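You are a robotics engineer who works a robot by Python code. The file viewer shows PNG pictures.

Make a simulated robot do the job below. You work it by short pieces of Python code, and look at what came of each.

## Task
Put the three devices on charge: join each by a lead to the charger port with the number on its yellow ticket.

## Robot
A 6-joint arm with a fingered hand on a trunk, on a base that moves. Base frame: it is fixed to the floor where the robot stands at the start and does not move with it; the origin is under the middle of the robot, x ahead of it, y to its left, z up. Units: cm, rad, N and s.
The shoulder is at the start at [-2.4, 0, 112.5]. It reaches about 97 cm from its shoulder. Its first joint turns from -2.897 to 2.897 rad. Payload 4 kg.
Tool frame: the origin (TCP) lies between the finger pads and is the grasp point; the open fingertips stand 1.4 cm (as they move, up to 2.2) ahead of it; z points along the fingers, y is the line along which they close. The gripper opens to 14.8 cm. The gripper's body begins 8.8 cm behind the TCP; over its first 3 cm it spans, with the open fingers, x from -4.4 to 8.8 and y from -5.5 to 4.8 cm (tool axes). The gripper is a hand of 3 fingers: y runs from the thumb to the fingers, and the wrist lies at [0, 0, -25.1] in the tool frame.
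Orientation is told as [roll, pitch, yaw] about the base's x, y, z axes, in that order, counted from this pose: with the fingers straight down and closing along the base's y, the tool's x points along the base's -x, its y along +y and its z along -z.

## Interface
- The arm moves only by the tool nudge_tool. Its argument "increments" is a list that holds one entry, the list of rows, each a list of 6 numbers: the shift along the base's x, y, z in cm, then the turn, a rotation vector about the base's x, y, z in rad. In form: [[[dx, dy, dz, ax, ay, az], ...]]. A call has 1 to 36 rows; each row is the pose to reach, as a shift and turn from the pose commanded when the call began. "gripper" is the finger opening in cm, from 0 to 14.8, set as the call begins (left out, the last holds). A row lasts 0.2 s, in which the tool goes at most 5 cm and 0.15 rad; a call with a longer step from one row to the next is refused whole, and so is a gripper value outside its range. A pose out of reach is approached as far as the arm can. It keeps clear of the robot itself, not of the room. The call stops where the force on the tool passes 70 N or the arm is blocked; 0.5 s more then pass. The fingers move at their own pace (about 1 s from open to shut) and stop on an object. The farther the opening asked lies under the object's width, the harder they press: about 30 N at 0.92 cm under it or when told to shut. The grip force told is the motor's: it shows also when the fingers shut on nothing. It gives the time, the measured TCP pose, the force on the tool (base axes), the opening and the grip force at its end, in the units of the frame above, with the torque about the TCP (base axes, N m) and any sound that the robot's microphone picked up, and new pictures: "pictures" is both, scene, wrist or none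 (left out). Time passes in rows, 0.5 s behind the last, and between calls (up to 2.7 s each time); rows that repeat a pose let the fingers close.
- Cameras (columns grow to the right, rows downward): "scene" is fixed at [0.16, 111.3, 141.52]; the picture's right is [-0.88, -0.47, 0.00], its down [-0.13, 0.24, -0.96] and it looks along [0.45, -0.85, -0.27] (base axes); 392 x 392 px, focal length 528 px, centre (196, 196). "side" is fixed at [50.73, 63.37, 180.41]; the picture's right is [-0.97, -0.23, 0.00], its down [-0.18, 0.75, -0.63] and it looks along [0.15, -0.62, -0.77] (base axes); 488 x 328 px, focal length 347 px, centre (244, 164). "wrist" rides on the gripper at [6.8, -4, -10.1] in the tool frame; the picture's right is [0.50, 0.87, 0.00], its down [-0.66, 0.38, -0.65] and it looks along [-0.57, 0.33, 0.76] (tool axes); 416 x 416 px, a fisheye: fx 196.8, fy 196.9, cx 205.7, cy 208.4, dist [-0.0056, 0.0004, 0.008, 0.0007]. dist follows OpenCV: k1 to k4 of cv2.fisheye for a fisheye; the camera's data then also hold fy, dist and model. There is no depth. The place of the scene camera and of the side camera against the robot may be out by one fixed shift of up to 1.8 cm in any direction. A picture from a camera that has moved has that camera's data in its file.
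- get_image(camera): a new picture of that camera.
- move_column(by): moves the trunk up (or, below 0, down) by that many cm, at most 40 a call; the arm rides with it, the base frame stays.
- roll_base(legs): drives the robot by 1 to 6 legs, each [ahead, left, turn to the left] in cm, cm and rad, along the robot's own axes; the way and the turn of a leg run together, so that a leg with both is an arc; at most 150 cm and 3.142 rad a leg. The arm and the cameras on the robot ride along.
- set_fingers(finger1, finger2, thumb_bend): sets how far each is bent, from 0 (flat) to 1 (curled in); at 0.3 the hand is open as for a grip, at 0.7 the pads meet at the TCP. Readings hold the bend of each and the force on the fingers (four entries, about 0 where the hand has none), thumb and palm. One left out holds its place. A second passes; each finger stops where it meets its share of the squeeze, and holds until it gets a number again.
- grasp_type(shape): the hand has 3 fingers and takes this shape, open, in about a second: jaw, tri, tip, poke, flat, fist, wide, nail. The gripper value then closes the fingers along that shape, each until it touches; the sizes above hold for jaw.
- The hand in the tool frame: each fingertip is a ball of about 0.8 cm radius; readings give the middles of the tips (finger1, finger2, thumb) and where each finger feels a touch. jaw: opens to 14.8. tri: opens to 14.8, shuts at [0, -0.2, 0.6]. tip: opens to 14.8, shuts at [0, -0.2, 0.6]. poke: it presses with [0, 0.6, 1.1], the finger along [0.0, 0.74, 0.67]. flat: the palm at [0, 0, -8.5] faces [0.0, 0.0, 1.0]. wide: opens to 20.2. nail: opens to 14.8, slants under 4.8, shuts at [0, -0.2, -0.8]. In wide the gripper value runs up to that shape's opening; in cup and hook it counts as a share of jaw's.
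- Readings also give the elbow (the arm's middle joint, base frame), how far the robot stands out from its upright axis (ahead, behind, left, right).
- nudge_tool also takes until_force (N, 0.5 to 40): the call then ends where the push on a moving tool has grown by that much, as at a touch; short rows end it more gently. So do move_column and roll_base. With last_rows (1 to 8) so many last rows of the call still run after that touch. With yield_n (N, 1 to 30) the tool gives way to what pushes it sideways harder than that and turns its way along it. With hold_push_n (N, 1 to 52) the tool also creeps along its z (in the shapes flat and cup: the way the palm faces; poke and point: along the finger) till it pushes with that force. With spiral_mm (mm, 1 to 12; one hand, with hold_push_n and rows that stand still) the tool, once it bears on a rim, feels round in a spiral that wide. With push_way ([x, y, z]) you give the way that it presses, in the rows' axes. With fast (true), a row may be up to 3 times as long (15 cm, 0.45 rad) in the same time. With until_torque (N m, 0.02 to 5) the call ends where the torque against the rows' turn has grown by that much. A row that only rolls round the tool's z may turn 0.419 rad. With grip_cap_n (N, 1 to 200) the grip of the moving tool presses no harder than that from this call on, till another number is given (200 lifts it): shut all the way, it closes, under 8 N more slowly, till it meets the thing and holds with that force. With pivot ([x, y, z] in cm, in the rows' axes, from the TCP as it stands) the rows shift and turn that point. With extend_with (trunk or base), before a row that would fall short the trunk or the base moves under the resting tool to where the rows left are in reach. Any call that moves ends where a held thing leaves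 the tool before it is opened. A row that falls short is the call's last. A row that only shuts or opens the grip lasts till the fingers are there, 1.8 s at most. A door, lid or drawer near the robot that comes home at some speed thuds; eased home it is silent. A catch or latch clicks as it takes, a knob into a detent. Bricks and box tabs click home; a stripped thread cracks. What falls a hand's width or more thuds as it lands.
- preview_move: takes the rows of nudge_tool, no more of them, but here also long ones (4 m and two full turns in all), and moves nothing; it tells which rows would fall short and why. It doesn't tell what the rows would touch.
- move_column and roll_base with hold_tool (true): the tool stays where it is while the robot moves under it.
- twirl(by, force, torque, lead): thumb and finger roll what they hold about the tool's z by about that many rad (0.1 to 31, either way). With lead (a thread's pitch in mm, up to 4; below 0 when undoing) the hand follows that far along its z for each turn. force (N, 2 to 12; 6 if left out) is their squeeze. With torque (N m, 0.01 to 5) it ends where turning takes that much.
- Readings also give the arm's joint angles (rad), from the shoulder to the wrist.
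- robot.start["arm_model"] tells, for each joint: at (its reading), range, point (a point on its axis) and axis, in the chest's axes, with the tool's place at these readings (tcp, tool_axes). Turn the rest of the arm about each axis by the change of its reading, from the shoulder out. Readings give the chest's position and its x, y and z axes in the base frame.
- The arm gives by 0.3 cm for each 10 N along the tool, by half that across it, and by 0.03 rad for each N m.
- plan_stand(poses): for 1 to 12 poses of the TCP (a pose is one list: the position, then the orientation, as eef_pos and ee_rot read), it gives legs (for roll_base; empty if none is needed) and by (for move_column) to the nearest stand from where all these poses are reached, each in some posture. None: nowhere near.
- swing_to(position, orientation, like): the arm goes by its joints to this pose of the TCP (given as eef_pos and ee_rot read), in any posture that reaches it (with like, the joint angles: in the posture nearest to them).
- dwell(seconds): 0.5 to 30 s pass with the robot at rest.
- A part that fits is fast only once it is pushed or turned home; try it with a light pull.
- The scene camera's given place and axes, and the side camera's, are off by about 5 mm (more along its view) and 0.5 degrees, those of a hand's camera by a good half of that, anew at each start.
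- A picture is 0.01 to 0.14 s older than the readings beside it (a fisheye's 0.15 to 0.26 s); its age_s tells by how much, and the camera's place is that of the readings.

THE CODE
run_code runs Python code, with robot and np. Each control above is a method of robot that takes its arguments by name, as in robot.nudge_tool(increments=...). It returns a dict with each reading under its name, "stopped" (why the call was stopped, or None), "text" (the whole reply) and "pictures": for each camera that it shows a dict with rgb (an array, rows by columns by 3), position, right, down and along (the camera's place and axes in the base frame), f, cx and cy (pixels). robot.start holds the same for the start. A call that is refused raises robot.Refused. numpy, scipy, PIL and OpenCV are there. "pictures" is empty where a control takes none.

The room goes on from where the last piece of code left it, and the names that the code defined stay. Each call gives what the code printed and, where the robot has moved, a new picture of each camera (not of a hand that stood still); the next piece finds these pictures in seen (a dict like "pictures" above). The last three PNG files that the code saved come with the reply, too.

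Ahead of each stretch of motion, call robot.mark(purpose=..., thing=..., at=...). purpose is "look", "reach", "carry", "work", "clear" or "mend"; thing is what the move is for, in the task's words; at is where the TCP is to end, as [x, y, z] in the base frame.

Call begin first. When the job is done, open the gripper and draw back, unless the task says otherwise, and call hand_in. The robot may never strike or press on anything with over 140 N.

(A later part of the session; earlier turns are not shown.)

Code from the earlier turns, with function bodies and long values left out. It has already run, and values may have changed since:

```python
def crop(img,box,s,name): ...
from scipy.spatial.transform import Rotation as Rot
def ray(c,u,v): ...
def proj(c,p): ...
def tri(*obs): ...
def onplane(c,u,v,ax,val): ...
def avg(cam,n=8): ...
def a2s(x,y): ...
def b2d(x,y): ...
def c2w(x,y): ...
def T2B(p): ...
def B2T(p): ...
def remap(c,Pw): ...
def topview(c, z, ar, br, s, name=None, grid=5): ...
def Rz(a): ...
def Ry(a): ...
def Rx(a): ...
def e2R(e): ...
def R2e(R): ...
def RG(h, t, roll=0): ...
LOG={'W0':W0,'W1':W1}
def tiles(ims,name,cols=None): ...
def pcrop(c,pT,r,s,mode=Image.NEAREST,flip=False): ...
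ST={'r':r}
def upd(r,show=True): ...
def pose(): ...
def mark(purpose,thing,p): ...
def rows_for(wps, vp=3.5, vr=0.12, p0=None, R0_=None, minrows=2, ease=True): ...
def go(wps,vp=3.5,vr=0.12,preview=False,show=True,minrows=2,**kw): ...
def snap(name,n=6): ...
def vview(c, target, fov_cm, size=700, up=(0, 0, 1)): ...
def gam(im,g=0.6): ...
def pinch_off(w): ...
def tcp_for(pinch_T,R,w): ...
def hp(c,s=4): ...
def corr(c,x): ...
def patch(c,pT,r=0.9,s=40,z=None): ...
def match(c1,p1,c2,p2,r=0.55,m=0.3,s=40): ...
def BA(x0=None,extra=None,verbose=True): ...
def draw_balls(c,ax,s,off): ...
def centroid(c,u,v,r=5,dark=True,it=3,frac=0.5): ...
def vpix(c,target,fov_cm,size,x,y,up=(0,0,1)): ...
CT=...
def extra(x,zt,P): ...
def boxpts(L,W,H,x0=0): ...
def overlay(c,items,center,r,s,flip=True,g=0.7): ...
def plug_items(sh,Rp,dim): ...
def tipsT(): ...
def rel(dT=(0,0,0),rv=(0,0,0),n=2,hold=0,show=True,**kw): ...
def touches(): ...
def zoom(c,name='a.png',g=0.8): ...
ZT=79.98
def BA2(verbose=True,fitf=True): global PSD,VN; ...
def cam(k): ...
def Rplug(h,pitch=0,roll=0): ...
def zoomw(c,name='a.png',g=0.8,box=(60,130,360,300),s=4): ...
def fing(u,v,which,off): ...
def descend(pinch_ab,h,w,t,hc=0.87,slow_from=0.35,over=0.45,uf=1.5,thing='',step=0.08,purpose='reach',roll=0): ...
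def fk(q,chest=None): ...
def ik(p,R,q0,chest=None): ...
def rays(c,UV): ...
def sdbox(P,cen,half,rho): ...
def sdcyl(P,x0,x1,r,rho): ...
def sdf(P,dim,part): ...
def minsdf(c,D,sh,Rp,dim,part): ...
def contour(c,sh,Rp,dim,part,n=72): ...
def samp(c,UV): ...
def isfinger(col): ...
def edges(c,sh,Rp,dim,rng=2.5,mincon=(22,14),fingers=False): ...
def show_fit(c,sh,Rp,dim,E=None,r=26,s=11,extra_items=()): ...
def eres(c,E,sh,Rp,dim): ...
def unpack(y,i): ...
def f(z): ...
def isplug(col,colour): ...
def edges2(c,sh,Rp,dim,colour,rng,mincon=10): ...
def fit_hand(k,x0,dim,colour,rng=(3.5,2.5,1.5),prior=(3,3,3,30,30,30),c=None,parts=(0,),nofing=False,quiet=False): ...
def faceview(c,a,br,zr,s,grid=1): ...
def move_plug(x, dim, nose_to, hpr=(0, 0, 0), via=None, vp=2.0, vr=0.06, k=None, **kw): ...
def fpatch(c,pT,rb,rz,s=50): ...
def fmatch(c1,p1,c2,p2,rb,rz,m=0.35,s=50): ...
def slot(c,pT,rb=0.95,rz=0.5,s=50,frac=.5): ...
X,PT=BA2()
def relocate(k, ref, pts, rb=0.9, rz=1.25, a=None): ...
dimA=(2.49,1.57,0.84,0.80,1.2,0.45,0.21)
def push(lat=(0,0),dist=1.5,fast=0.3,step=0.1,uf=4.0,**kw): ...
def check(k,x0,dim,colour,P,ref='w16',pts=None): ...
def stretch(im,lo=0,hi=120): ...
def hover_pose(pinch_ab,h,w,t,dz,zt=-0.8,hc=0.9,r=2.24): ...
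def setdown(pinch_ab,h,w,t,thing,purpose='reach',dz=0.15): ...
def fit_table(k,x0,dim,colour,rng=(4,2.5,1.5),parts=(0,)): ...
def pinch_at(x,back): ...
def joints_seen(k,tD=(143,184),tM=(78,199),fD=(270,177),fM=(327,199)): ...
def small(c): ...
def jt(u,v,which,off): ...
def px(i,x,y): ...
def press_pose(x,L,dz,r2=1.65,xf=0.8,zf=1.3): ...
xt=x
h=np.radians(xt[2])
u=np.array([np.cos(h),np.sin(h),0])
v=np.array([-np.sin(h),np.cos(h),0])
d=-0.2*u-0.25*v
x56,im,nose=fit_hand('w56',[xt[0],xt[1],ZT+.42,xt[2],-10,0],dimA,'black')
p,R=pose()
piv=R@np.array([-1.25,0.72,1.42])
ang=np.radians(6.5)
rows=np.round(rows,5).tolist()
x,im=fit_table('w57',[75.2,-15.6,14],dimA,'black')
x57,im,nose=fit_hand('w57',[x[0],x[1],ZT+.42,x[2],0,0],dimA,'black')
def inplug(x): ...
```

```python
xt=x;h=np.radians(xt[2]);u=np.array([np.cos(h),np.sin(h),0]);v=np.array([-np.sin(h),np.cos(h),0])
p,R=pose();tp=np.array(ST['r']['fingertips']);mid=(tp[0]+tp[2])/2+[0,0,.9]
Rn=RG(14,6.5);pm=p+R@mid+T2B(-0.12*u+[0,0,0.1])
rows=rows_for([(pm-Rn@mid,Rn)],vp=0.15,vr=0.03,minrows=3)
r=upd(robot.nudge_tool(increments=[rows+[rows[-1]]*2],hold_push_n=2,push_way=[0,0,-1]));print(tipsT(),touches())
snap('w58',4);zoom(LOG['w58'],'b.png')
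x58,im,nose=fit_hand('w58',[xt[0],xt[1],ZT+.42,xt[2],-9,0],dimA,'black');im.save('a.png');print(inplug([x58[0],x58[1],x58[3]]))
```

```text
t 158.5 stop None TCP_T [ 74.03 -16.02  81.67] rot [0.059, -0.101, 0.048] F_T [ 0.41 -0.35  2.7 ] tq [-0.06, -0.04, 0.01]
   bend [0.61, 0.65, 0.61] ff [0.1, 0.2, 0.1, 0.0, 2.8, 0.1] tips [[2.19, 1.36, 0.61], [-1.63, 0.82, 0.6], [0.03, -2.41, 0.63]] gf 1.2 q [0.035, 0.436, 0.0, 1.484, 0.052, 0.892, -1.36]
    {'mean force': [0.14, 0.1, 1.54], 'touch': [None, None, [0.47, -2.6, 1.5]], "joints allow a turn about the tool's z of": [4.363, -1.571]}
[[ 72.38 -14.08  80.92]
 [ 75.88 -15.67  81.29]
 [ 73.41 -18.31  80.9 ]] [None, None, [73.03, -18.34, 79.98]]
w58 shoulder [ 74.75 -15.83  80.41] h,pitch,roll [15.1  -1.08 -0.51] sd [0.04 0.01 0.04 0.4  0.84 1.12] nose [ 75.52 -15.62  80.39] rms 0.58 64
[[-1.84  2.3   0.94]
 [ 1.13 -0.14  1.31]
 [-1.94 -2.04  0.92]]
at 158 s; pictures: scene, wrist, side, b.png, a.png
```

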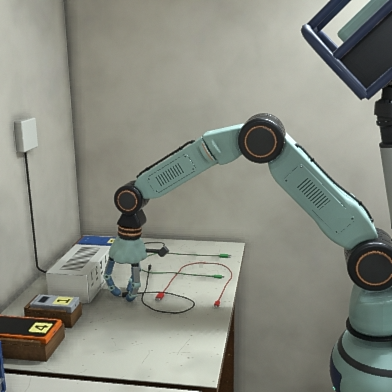

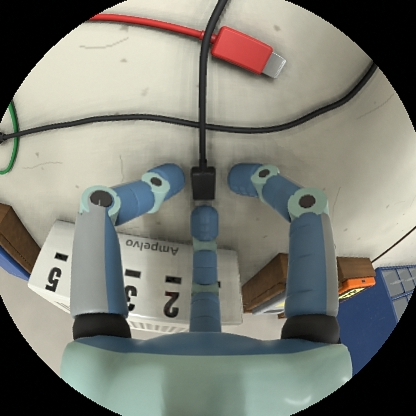

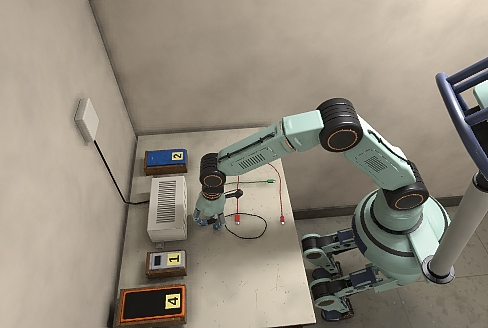

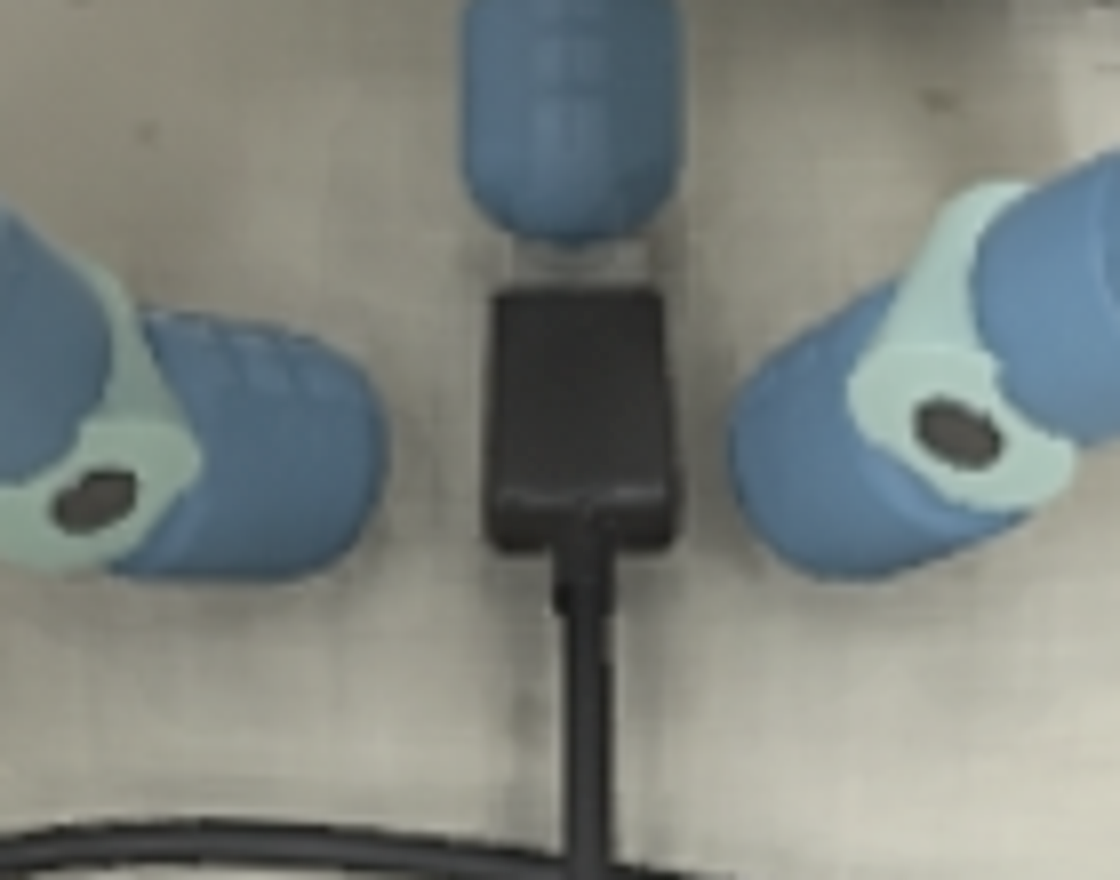

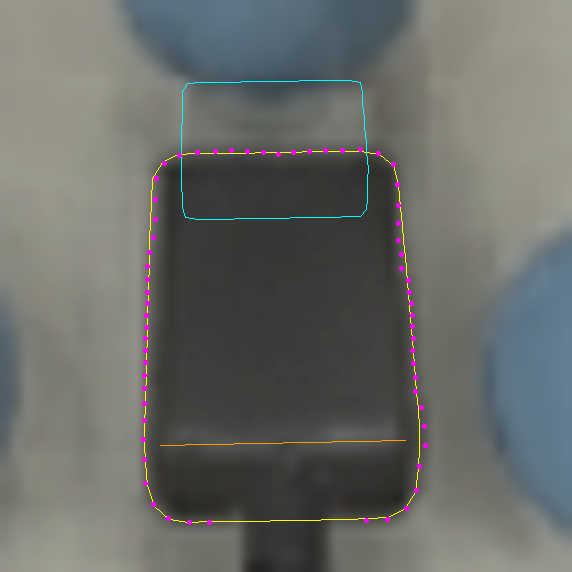

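```python
xt,_=fit_table('w58',[74.75,-15.83,15],dimA,'black')
pe,Rh=press_pose(xt,13.5,0.55,r2=1.35,xf=0.62,zf=1.55);print(B2T(pe))
mark('mend','black lead USB plug: put finger 2 on the tongue again',pe)
p,R=pose()
r=go([(p+[0,0,.55],R),(pe,Rh)],vp=0.5,vr=0.05,show=False)
r=upd(robot.set_fingers(finger1=0.636,finger2=0.676,thumb_bend=0.636))
t=np.array(r['fingertips']);print(np.hypot(t[:,0],t[:,1]),t[:,2])
snap('w59',4);zoom(LOG['w59'],'b.png')
xt,im=fit_table('w59',xt,dimA,'black');im.save('a.png');print(inplug(xt))
def camoff(k):
    c=cam(k);return B2T(c['position']-(LOG[k]['tcp']+LOG[k]['R']@corr(CT,X)['position']))
print(camoff('w59'),camoff('w58'),camoff('w56'))
```

```text
w58 shoulder,heading [ 74.77 -15.82  15.13] rms 0.45 64
[ 73.97 -16.04  82.35]
t 160.8 stop None TCP_T [ 74.17 -15.93  82.33] rot [0.116, -0.199, 0.061] F_T [-0.63  0.64 -0.5 ] tq [0.02, -0.01, -0.03]
   bend [0.63, 0.67, 0.63] ff [0.1, 0.1, 0.1, 0.0, 0.1, 0.0] tips [[1.82, 1.03, 0.59], [-1.19, 0.68, 0.62], [0.03, -2.05, 0.68]] gf 0.0 q [0.051, 0.37, 0.0, 1.599, 0.12, 0.738, -1.445]
    {'mean force': [0.03, 0.04, -0.3]}
[2.09 1.37 2.05] [0.59 0.62 0.68]
w59 shoulder,heading [ 74.88 -15.81  15.17] rms 0.9 63
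[[-1.61  1.87  1.53]
 [ 0.76  0.06  2.06]
 [-1.58 -1.69  1.45]]
[-0.12  0.1  -0.04] [-0.01  0.11 -0.06] [-0.    0.13 -0.16]
at 161 s; pictures: scene, wrist, side, b.png, a.png
```

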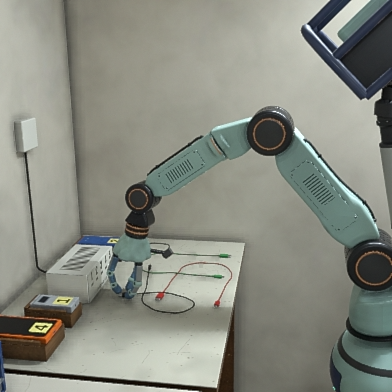

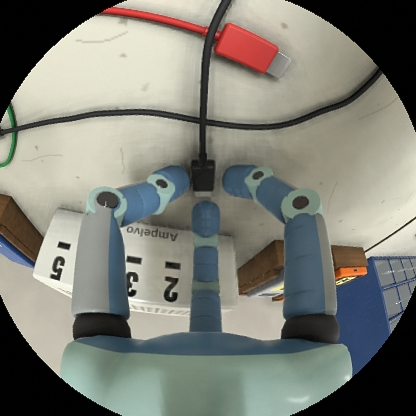

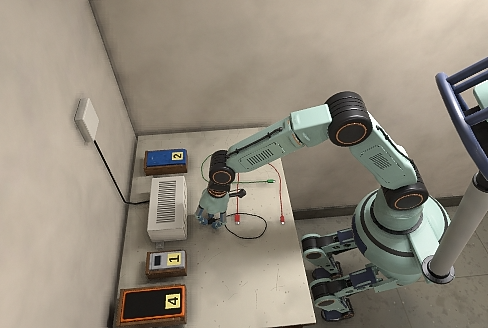

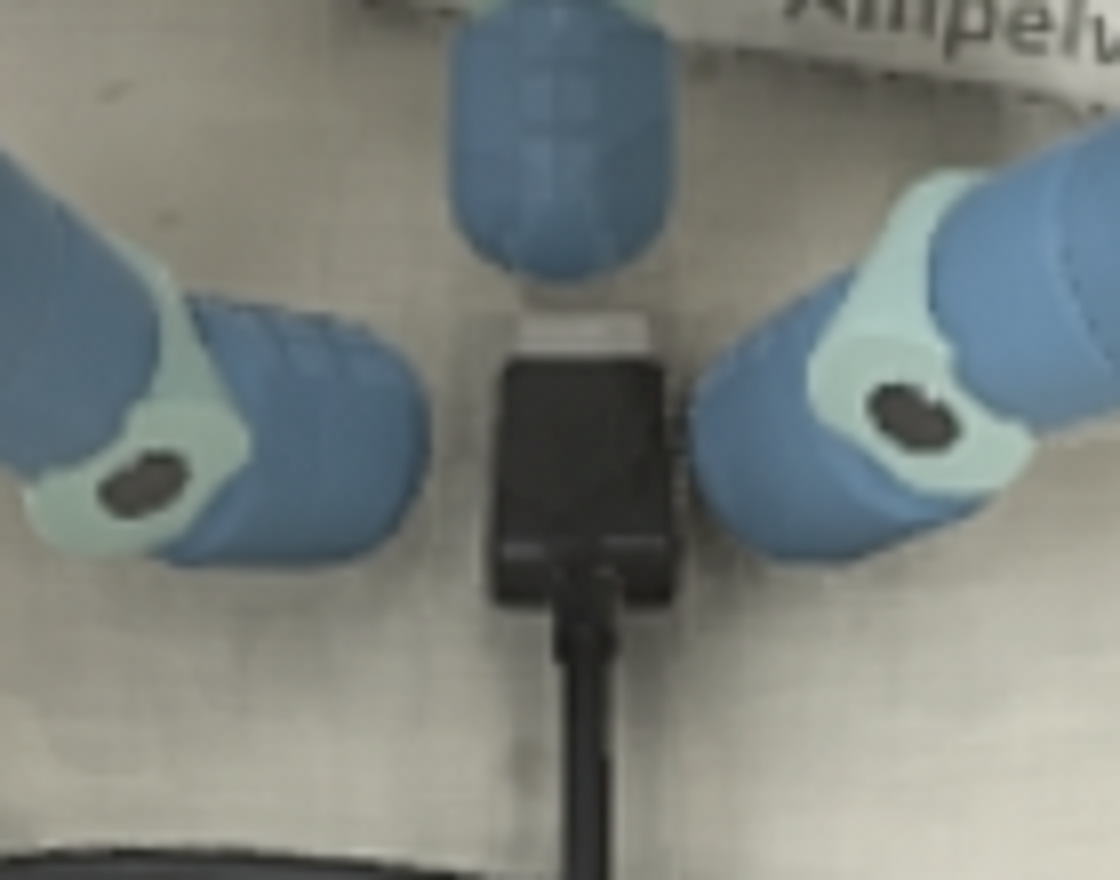

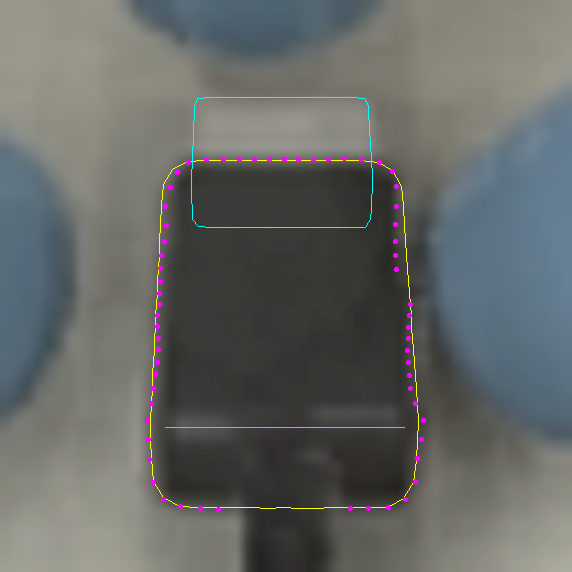

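```python
def handpose(k):
    c=cam(k);ct=corr(CT,X);Mc=np.stack([c['right'],c['down'],c['along']],1);Mt=np.stack([ct['right'],ct['down'],ct['along']],1)
    R=Rot.from_matrix(Mc@Mt.T).as_matrix();return c['position']-R@ct['position'],R
def tips_in_plug(k,x):
    p,R=handpose(k);t=p+LOG[k]['tips']@R.T
    return (t-T2B(x[:3]))@Rplug(*x[3:6])
def flatfit(k,xt,dim,colour):
    x,im,nose=fit_hand(k,[xt[0],xt[1],ZT+dim[2]/2,xt[2],0,0],dim,colour,prior=(3,3,.25,30,.7,.7))
    print(tips_in_plug(k,x));return x,im
for k,xx in (('w55',[75.27,-15.5,11.7]),('w57',[74.91,-15.79,15]),('w58',[74.77,-15.82,15.1]),('w59',[74.88,-15.81,15.2])):
    x,im=flatfit(k,xx,dimA,'black')
print(tips_in_plug('w56',x56))
im.save('a.png')
```

```text
w55 shoulder [ 75.33 -15.49  80.33] h,pitch,roll [11.79  0.52 -0.1 ] sd [0.03 0.01 0.04 0.38 0.74 0.63] nose [ 76.11 -15.32  80.34] rms 0.45 65
[[-2.24  2.42  1.92]
 [ 0.73  0.3   2.18]
 [-2.34 -1.91  1.95]]
w57 shoulder [ 74.92 -15.79  80.37] h,pitch,roll [14.99 -1.12  0.63] sd [0.04 0.01 0.03 0.35 0.67 0.74] nose [ 75.7  -15.58  80.36] rms 0.5 65
[[-1.91  2.31  0.49]
 [ 0.81  0.04  1.19]
 [-2.31 -1.98  0.59]]
w58 shoulder [ 74.77 -15.82  80.4 ] h,pitch,roll [15.13 -0.45 -0.09] sd [0.03 0.01 0.03 0.39 0.62 0.6 ] nose [ 75.54 -15.61  80.39] rms 0.58 64
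[[-1.84  2.45  0.46]
 [ 1.12  0.01  0.83]
 [-1.95 -1.9   0.41]]
w59 shoulder [ 75.08 -15.76  80.24] h,pitch,roll [15.23  2.43 -0.14] sd [0.05 0.02 0.04 0.49 0.92 0.62] nose [ 75.85 -15.55  80.27] rms 1.01 64
[[-1.85  2.    1.32]
 [ 0.54  0.18  1.74]
 [-1.83 -1.56  1.22]]
[[-2.42  2.17  0.47]
 [ 0.31 -0.08  1.27]
 [-2.54 -2.17  0.51]]
at 161 s; pictures: a.png
```

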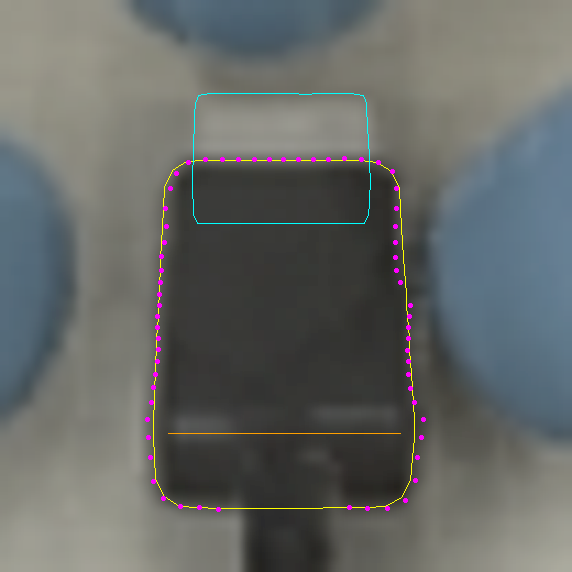

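```python
h=np.radians(xt[2]);u=np.array([np.cos(h),np.sin(h),0]);v=np.array([-np.sin(h),np.cos(h),0])
d=-0.18*v+[0,0,-0.25]
mark('reach','black lead USB plug',pose()[0]+T2B(d+[0,0,-.3]))
r=rel(d,n=2,show=False)
r=rel((0,0,0),n=3,hold_push_n=1.5,push_way=[0,0,-1]);print(tipsT(),touches())
snap('w60',4);zoom(LOG['w60'],'b.png')
x60,im,nose=fit_hand('w60',[xt[0],xt[1],ZT+.42,xt[2],-6,0],dimA,'black');im.save('a.png');print(tips_in_plug('w60',x60))
```

```text
t 162.3 stop None TCP_T [ 74.15 -16.19  81.85] rot [0.116, -0.199, 0.061] F_T [-0.19  0.07 -0.1 ] tq [-0.01, 0.02, 0.0]
   bend [0.63, 0.67, 0.63] ff [0.1, 0.0, 0.0, 0.0, 0.0, 0.0] tips [[1.82, 1.03, 0.59], [-1.19, 0.68, 0.62], [0.03, -2.05, 0.68]] gf 0.2 q [0.056, 0.377, 0.0, 1.6, 0.126, 0.731, -1.454]
    {'mean force': [0.13, -0.35, -0.07], "joints allow a turn about the tool's z of": [4.363, -1.571]}
[[ 72.81 -14.68  81.03]
 [ 75.57 -15.81  81.56]
 [ 73.77 -18.11  80.95]] []
w60 shoulder [ 75.34 -15.76  79.76] h,pitch,roll [ 16.03 -13.69   0.31] sd [0.06 0.02 0.05 0.42 0.58 0.92] nose [ 76.08 -15.54  79.57] rms 1.02 63
[[-2.57  1.77  0.73]
 [-0.41 -0.07  1.8 ]
 [-2.57 -1.8   0.66]]
at 162 s; pictures: scene, wrist, side, b.png, a.png
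```

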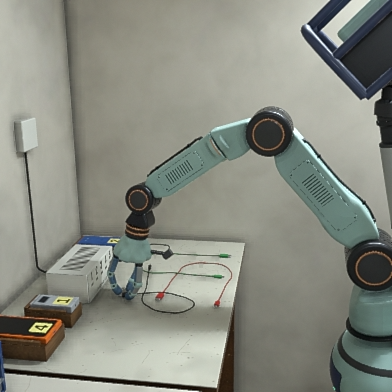

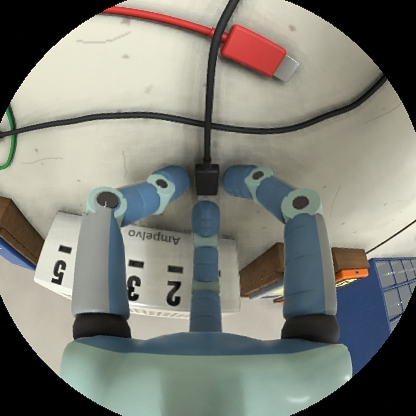

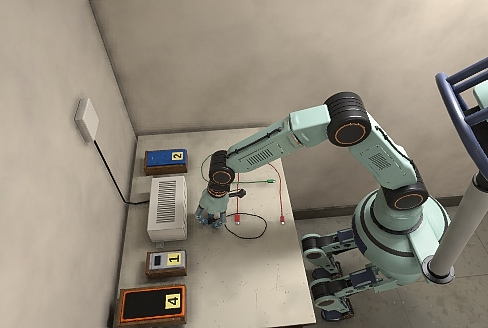

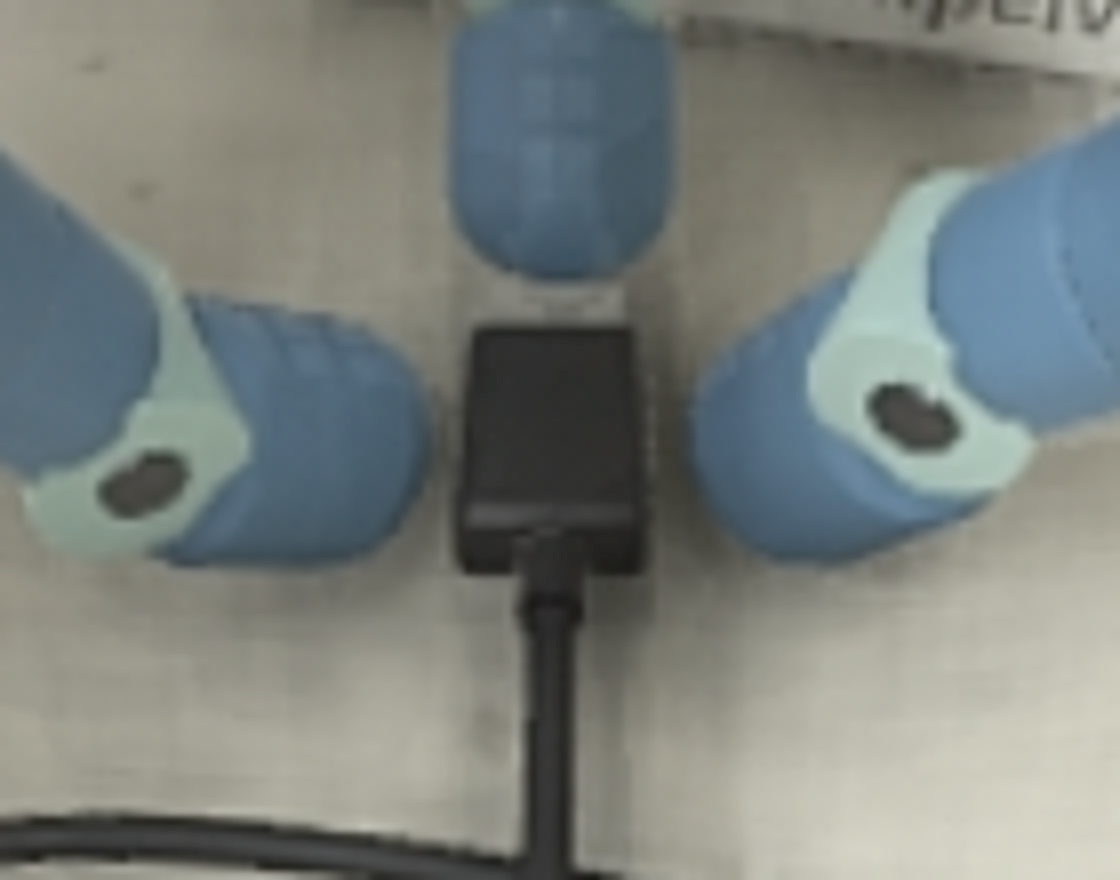

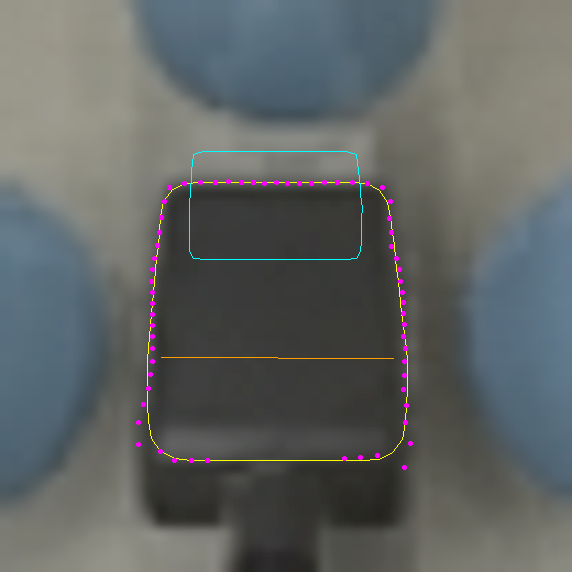

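```python
x,im=flatfit('w60',[74.8,-15.82,15.2],dimA,'black')
r=rel((0,0,0),n=4,hold_push_n=1.5,push_way=[0,0,-1]);print(tipsT(),touches())
snap('w61',4);zoom(LOG['w61'],'b.png')
best=None
for pit in (0,-5,-9):
    xx,im,nose=fit_hand('w61',[74.8+(-pit)*0.01,-15.82,ZT+.42,15,pit,0],dimA,'black');print(tips_in_plug('w61',xx))
    if pit==-9:im.save('a.png')
```

```text
w60 shoulder [ 74.92 -15.89  80.2 ] h,pitch,roll [15.17  0.61 -0.  ] sd [0.05 0.02 0.04 0.43 0.65 0.58] nose [ 75.69 -15.68  80.21] rms 0.76 65
[[-1.9   1.75  0.9 ]
 [ 0.48 -0.06  1.39]
 [-1.87 -1.81  0.81]]
t 163.3 stop None TCP_T [ 74.08 -16.11  81.79] rot [0.116, -0.199, 0.061] F_T [1.17 0.02 2.5 ] tq [-0.05, -0.01, 0.01]
   bend [0.63, 0.67, 0.63] ff [0.4, 0.1, 0.1, 0.0, 1.8, 0.0] tips [[1.82, 1.03, 0.59], [-1.19, 0.68, 0.62], [0.03, -2.05, 0.68]] gf 1.1 q [0.054, 0.379, 0.0, 1.602, 0.124, 0.728, -1.452]
    {'mean force': [0.14, -0.05, 0.91], 'touch': [[1.92, 0.64, 1.47], None, [0.52, -2.23, 1.51]], "joints allow a turn about the tool's z of": [4.363, -1.571]}
[[ 72.74 -14.61  80.97]
 [ 75.5  -15.73  81.5 ]
 [ 73.7  -18.04  80.89]] [[72.75, -14.9, 80.05], None, [73.38, -18.03, 79.96]]
w61 shoulder [ 74.94 -15.64  80.22] h,pitch,roll [15.99  2.08  0.52] sd [0.05 0.02 0.04 0.44 0.89 1.04] nose [ 75.71 -15.42  80.25] rms 0.82 64
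[[-1.89  1.75  0.79]
 [ 0.48 -0.08  1.25]
 [-1.91 -1.81  0.74]]
w61 shoulder [ 74.92 -15.65  80.23] h,pitch,roll [15.83  1.79  0.36] sd [0.05 0.02 0.04 0.43 0.86 1.03] nose [ 75.69 -15.43  80.26] rms 0.85 65
[[-1.88  1.75  0.77]
 [ 0.49 -0.08  1.24]
 [-1.89 -1.82  0.71]]
w61 shoulder [ 75.41 -15.48  79.72] h,pitch,roll [ 17.15 -14.72   1.12] sd [0.07 0.02 0.05 0.47 0.66 1.03] nose [ 76.15 -15.25  79.52] rms 1.03 59
[[-2.61  1.78  0.56]
 [-0.51 -0.08  1.7 ]
 [-2.68 -1.78  0.53]]
at 163 s; pictures: scene, wrist, side, b.png, a.png
```

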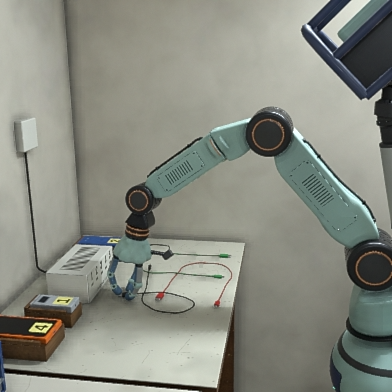

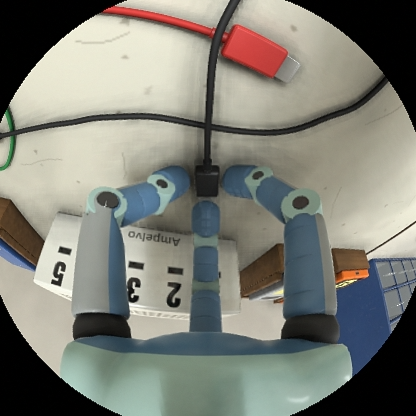

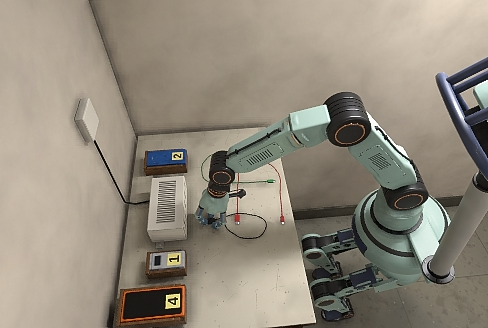

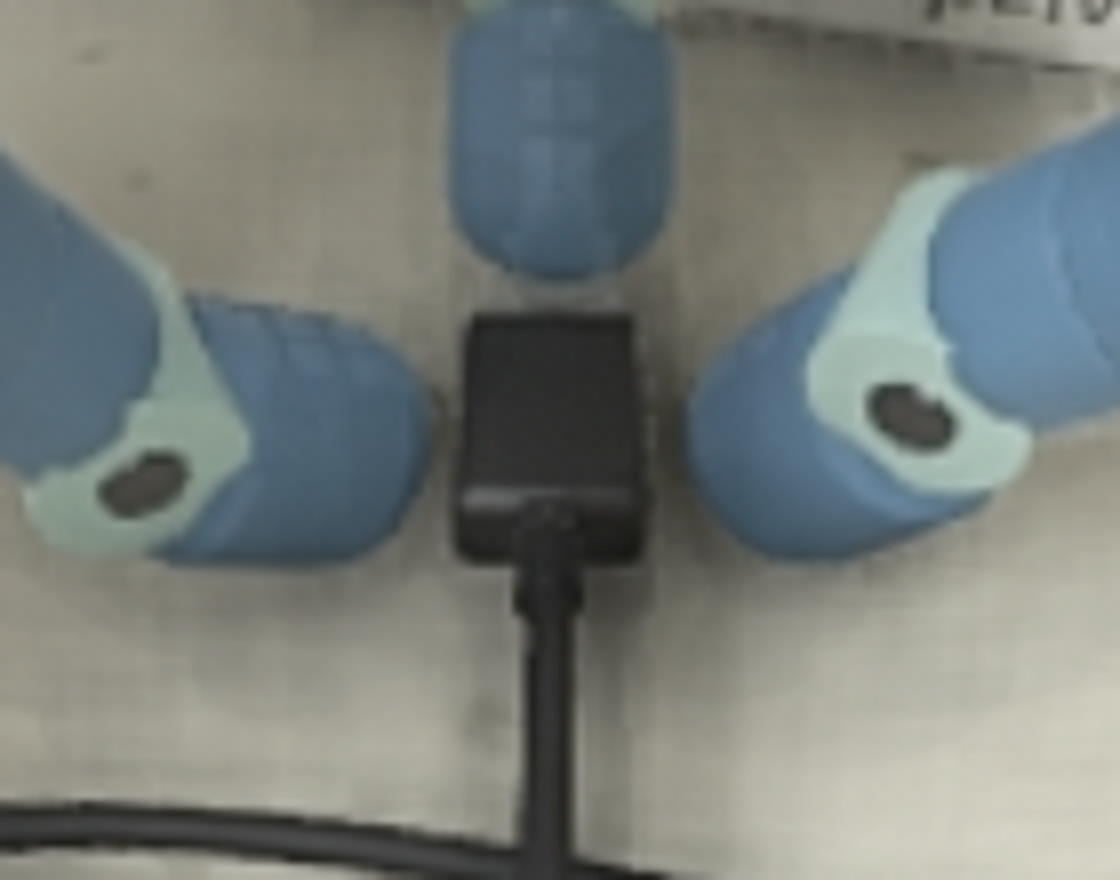

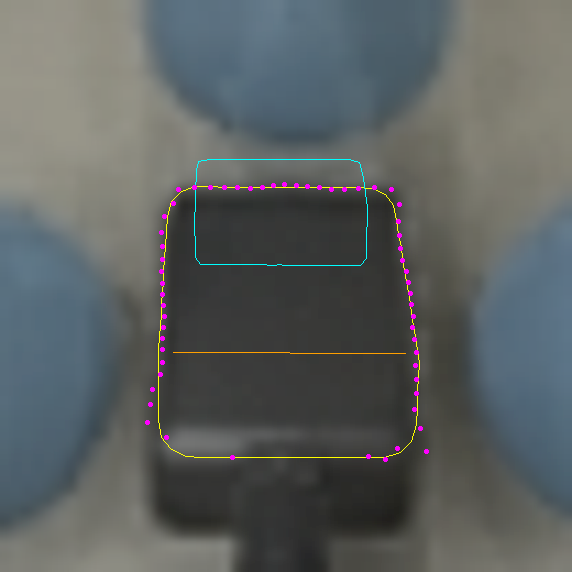

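```python
p,R=pose();tp=np.array(ST['r']['fingertips']);f2=tp[1]
Rn=RG(15.2,12);pf=p+R@f2+T2B(-0.22*u+0.05*v+[0,0,0.1])
r=go([(p+[0,0,.32],R),(pf-Rn@f2+[0,0,.12],Rn),(pf-Rn@f2,Rn)],vp=0.2,vr=0.03,show=False)
r=rel((0,0,0),n=4,hold_push_n=2,push_way=[0,0,-1]);print(tipsT(),touches())
snap('w62',4);zoom(LOG['w62'],'b.png')
for pit in (0,-7):
    xx,im,nose=fit_hand('w62',[74.8+(-pit)*0.01,-15.75,ZT+.42,15,pit,0],dimA,'black');print(tips_in_plug('w62',xx))
im.save('a.png')
```

```text
t 165.3 stop None TCP_T [ 74.05 -16.12  81.79] rot [0.116, -0.199, 0.061] F_T [ 0.12 -0.57  2.2 ] tq [-0.04, -0.02, 0.03]
   bend [0.63, 0.67, 0.63] ff [0.2, 0.0, 0.0, 0.1, 2.2, 0.0] tips [[1.82, 1.03, 0.59], [-1.19, 0.68, 0.62], [0.03, -2.05, 0.68]] gf 1.1 q [0.054, 0.379, 0.0, 1.602, 0.124, 0.728, -1.452]
    {'mean force': [0.26, -0.57, 1.79], 'touch': [None, None, [0.47, -2.21, 1.5]], "joints allow a turn about the tool's z of": [4.363, -1.571]}
[[ 72.72 -14.62  80.97]
 [ 75.48 -15.74  81.5 ]
 [ 73.67 -18.05  80.89]] [None, None, [73.4, -18.04, 79.99]]
w62 shoulder [ 75.02 -15.62  80.21] h,pitch,roll [16.58  1.76  0.96] sd [0.06 0.02 0.05 0.48 0.93 1.06] nose [ 75.79 -15.39  80.24] rms 0.89 65
[[-1.99  1.77  0.77]
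 [ 0.36 -0.09  1.26]
 [-2.04 -1.8   0.76]]
w62 shoulder [ 75.02 -15.62  80.21] h,pitch,roll [16.58  1.76  0.98] sd [0.06 0.02 0.05 0.48 0.93 1.06] nose [ 75.79 -15.39  80.24] rms 0.9 65
[[-1.99  1.77  0.77]
 [ 0.36 -0.09  1.26]
 [-2.04 -1.8   0.76]]
at 165 s; pictures: scene, wrist, side, b.png, a.png
```

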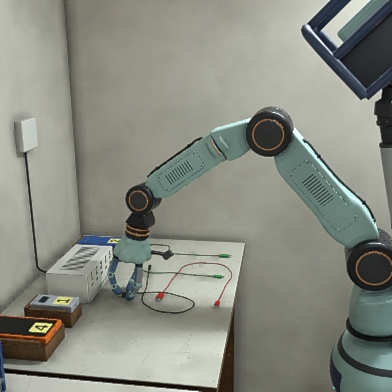

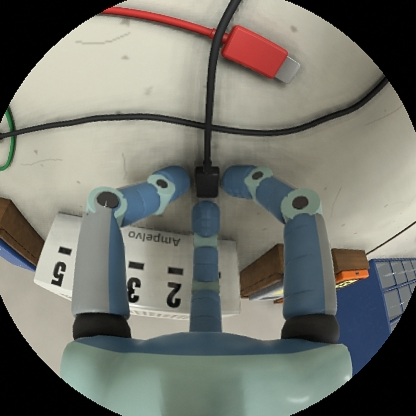

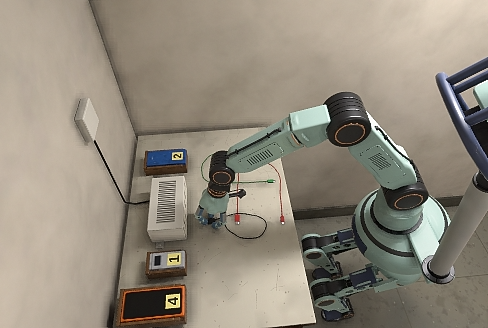

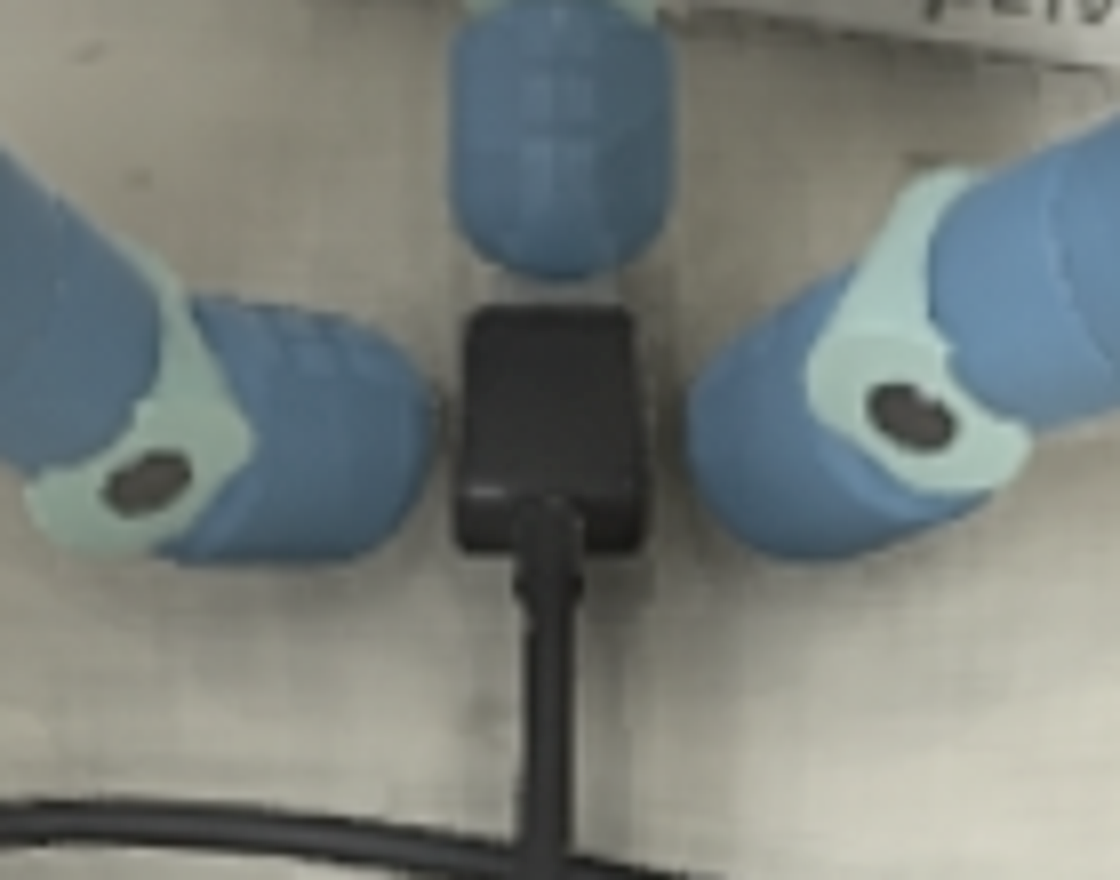

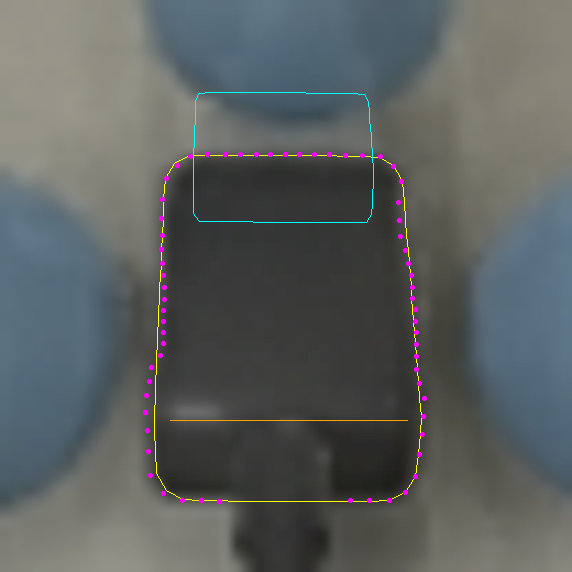

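```python
def path(pts,hold=0,show=True,**kw):
    rows=[np.r_[T2B(q[:3]),T2B(q[3:6]) if len(q)>3 else np.zeros(3)].round(5).tolist() for q in pts]
    return upd(robot.nudge_tool(increments=[rows+[rows[-1]]*hold],**kw),show)
b=-0.3*u+0.05*v
path([[0,0,.3],[0,0,.45],b*.7+[0,0,.45],b+[0,0,.35],b+[0,0,.15]],show=False)
r=rel((0,0,0),n=5,hold_push_n=2,push_way=[0,0,-1]);print(tipsT(),touches())
snap('w63',4);zoom(LOG['w63'],'b.png')
for pit in (0,-7):
    xx,im,nose=fit_hand('w63',[74.8+(-pit)*0.01,-15.75,ZT+.42,15,pit,0],dimA,'black');print(tips_in_plug('w63',xx))
im.save('a.png')
```

```text
t 167.8 stop None TCP_T [ 73.78 -16.24  81.8 ] rot [0.116, -0.201, 0.061] F_T [1.65 0.17 3.5 ] tq [0.0, -0.01, 0.0]
   bend [0.63, 0.67, 0.63] ff [0.0, 1.4, 0.0, 0.0, 0.9, 0.0] tips [[1.88, 0.96, 0.54], [-1.1, 0.71, 0.63], [0.03, -2.05, 0.68]] gf 0.9 q [0.058, 0.368, 0.0, 1.618, 0.127, 0.721, -1.457]
    {'mean force': [0.22, 0.06, 1.39], 'touch': [None, [-0.89, 0.49, 1.25], [0.53, -2.25, 1.44]], "joints allow a turn about the tool's z of": [4.363, -1.571]}
[[ 72.36 -14.79  81.01]
 [ 75.13 -15.81  81.49]
 [ 73.4  -18.17  80.9 ]] [None, [75.02, -15.93, 80.82], [73.05, -18.18, 80.04]]
w63 shoulder [ 74.96 -15.82  80.28] h,pitch,roll [15.58  0.77 -0.12] sd [0.05 0.02 0.04 0.36 0.84 1.07] nose [ 75.73 -15.61  80.3 ] rms 0.72 62
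[[-2.32  1.77  0.8 ]
 [ 0.08  0.04  1.24]
 [-2.23 -1.76  0.69]]
w63 shoulder [ 74.96 -15.82  80.28] h,pitch,roll [15.6   0.76 -0.18] sd [0.05 0.02 0.04 0.37 0.84 1.07] nose [ 75.73 -15.61  80.29] rms 0.7 62
[[-2.32  1.77  0.81]
 [ 0.08  0.04  1.25]
 [-2.23 -1.76  0.69]]
at 168 s; pictures: scene, wrist, side, b.png, a.png
```

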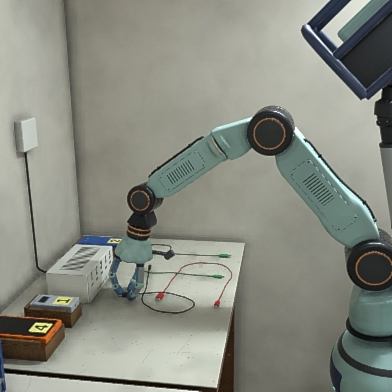

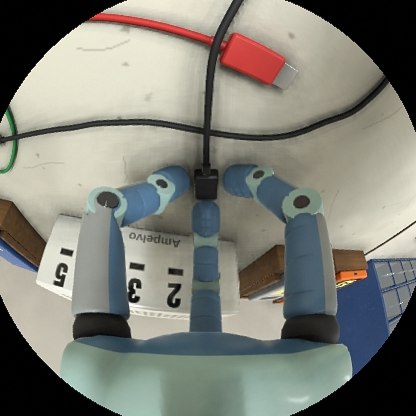

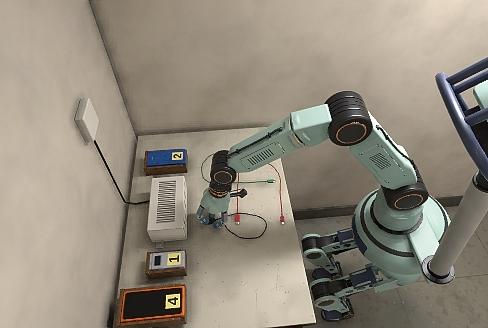

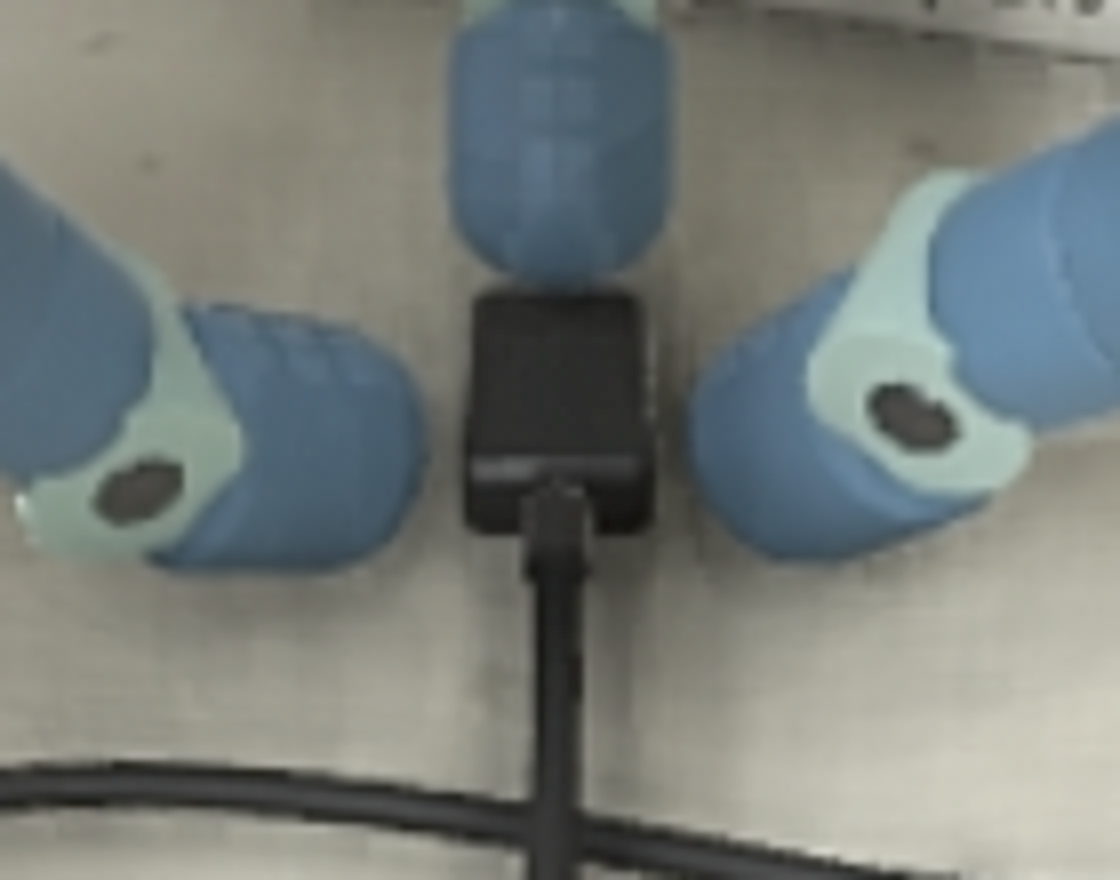

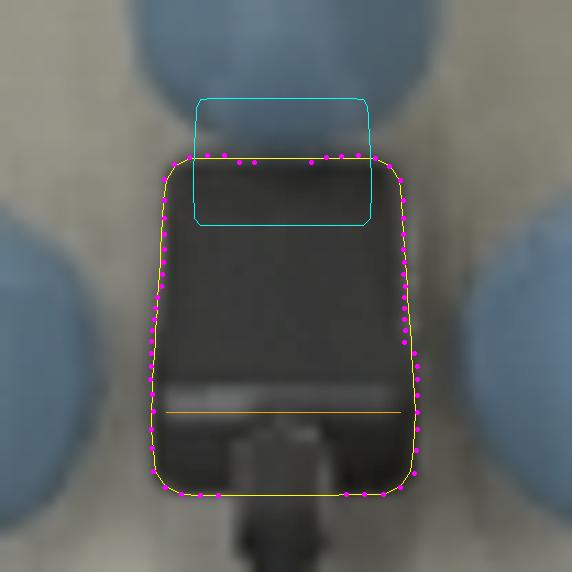

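```python
p,R=pose();tp=np.array(ST['r']['fingertips']);mid=(tp[0]+tp[2])/2+[0,0,.88]
b=0.24*u;rv=v*np.radians(3.3)
path([[0,0,.3,0,0,0],[*(b*.5+[0,0,.45]),*(rv*.6)],[*(b+[0,0,.45]),*rv],[*(b+[0,0,.3]),*rv]],show=False,pivot=(R@mid).round(3).tolist())
r=rel((0,0,0),n=5,hold_push_n=1.5,push_way=[0,0,-1]);print(tipsT(),touches())
snap('w64',4);zoom(LOG['w64'],'b.png')
for pit in (0,-7):
    xx,im,nose=fit_hand('w64',[74.85+(-pit)*0.01,-15.8,ZT+.42,15,pit,0],dimA,'black');print(tips_in_plug('w64',xx))
im.save('a.png')
```

```text
t 170.6 stop None TCP_T [ 74.07 -16.16  81.93] rot [0.087, -0.152, 0.066] F_T [1.68 0.27 2.2 ] tq [0.06, 0.0, -0.01]
   bend [0.63, 0.67, 0.63] ff [0.1, 2.3, 0.1, 0.0, 0.0, 0.0] tips [[1.88, 0.96, 0.54], [-1.12, 0.73, 0.69], [0.03, -2.05, 0.68]] gf 1.3 q [0.045, 0.405, 0.0, 1.545, 0.087, 0.81, -1.415]
    {'mean force': [0.17, 0.26, 1.13], 'touch': [None, [-0.89, 0.63, 1.54], None], "joints allow a turn about the tool's z of": [4.363, -1.571]}
[[ 72.61 -14.72  81.2 ]
 [ 75.44 -15.72  81.48]
 [ 73.65 -18.1   81.08]] [None, [75.34, -15.72, 80.6], None]
w64 shoulder [ 74.68 -15.98  80.78] h,pitch,roll [15.6   8.98 -0.42] sd [0.05 0.02 0.04 0.54 1.55 1.59] nose [ 75.44 -15.77  80.9 ] rms 1.13 52
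[[-1.63  1.82  0.61]
 [ 0.84  0.1   0.5 ]
 [-1.56 -1.71  0.45]]
w64 shoulder [ 75.1  -15.87  80.24] h,pitch,roll [ 15.06 -14.34   0.02] sd [0.05 0.02 0.04 0.38 0.61 0.9 ] nose [ 75.85 -15.67  80.05] rms 0.65 57
[[-2.3   1.82  0.31]
 [ 0.02  0.12  1.2 ]
 [-2.16 -1.71  0.22]]
at 171 s; pictures: scene, wrist, side, b.png, a.png
```

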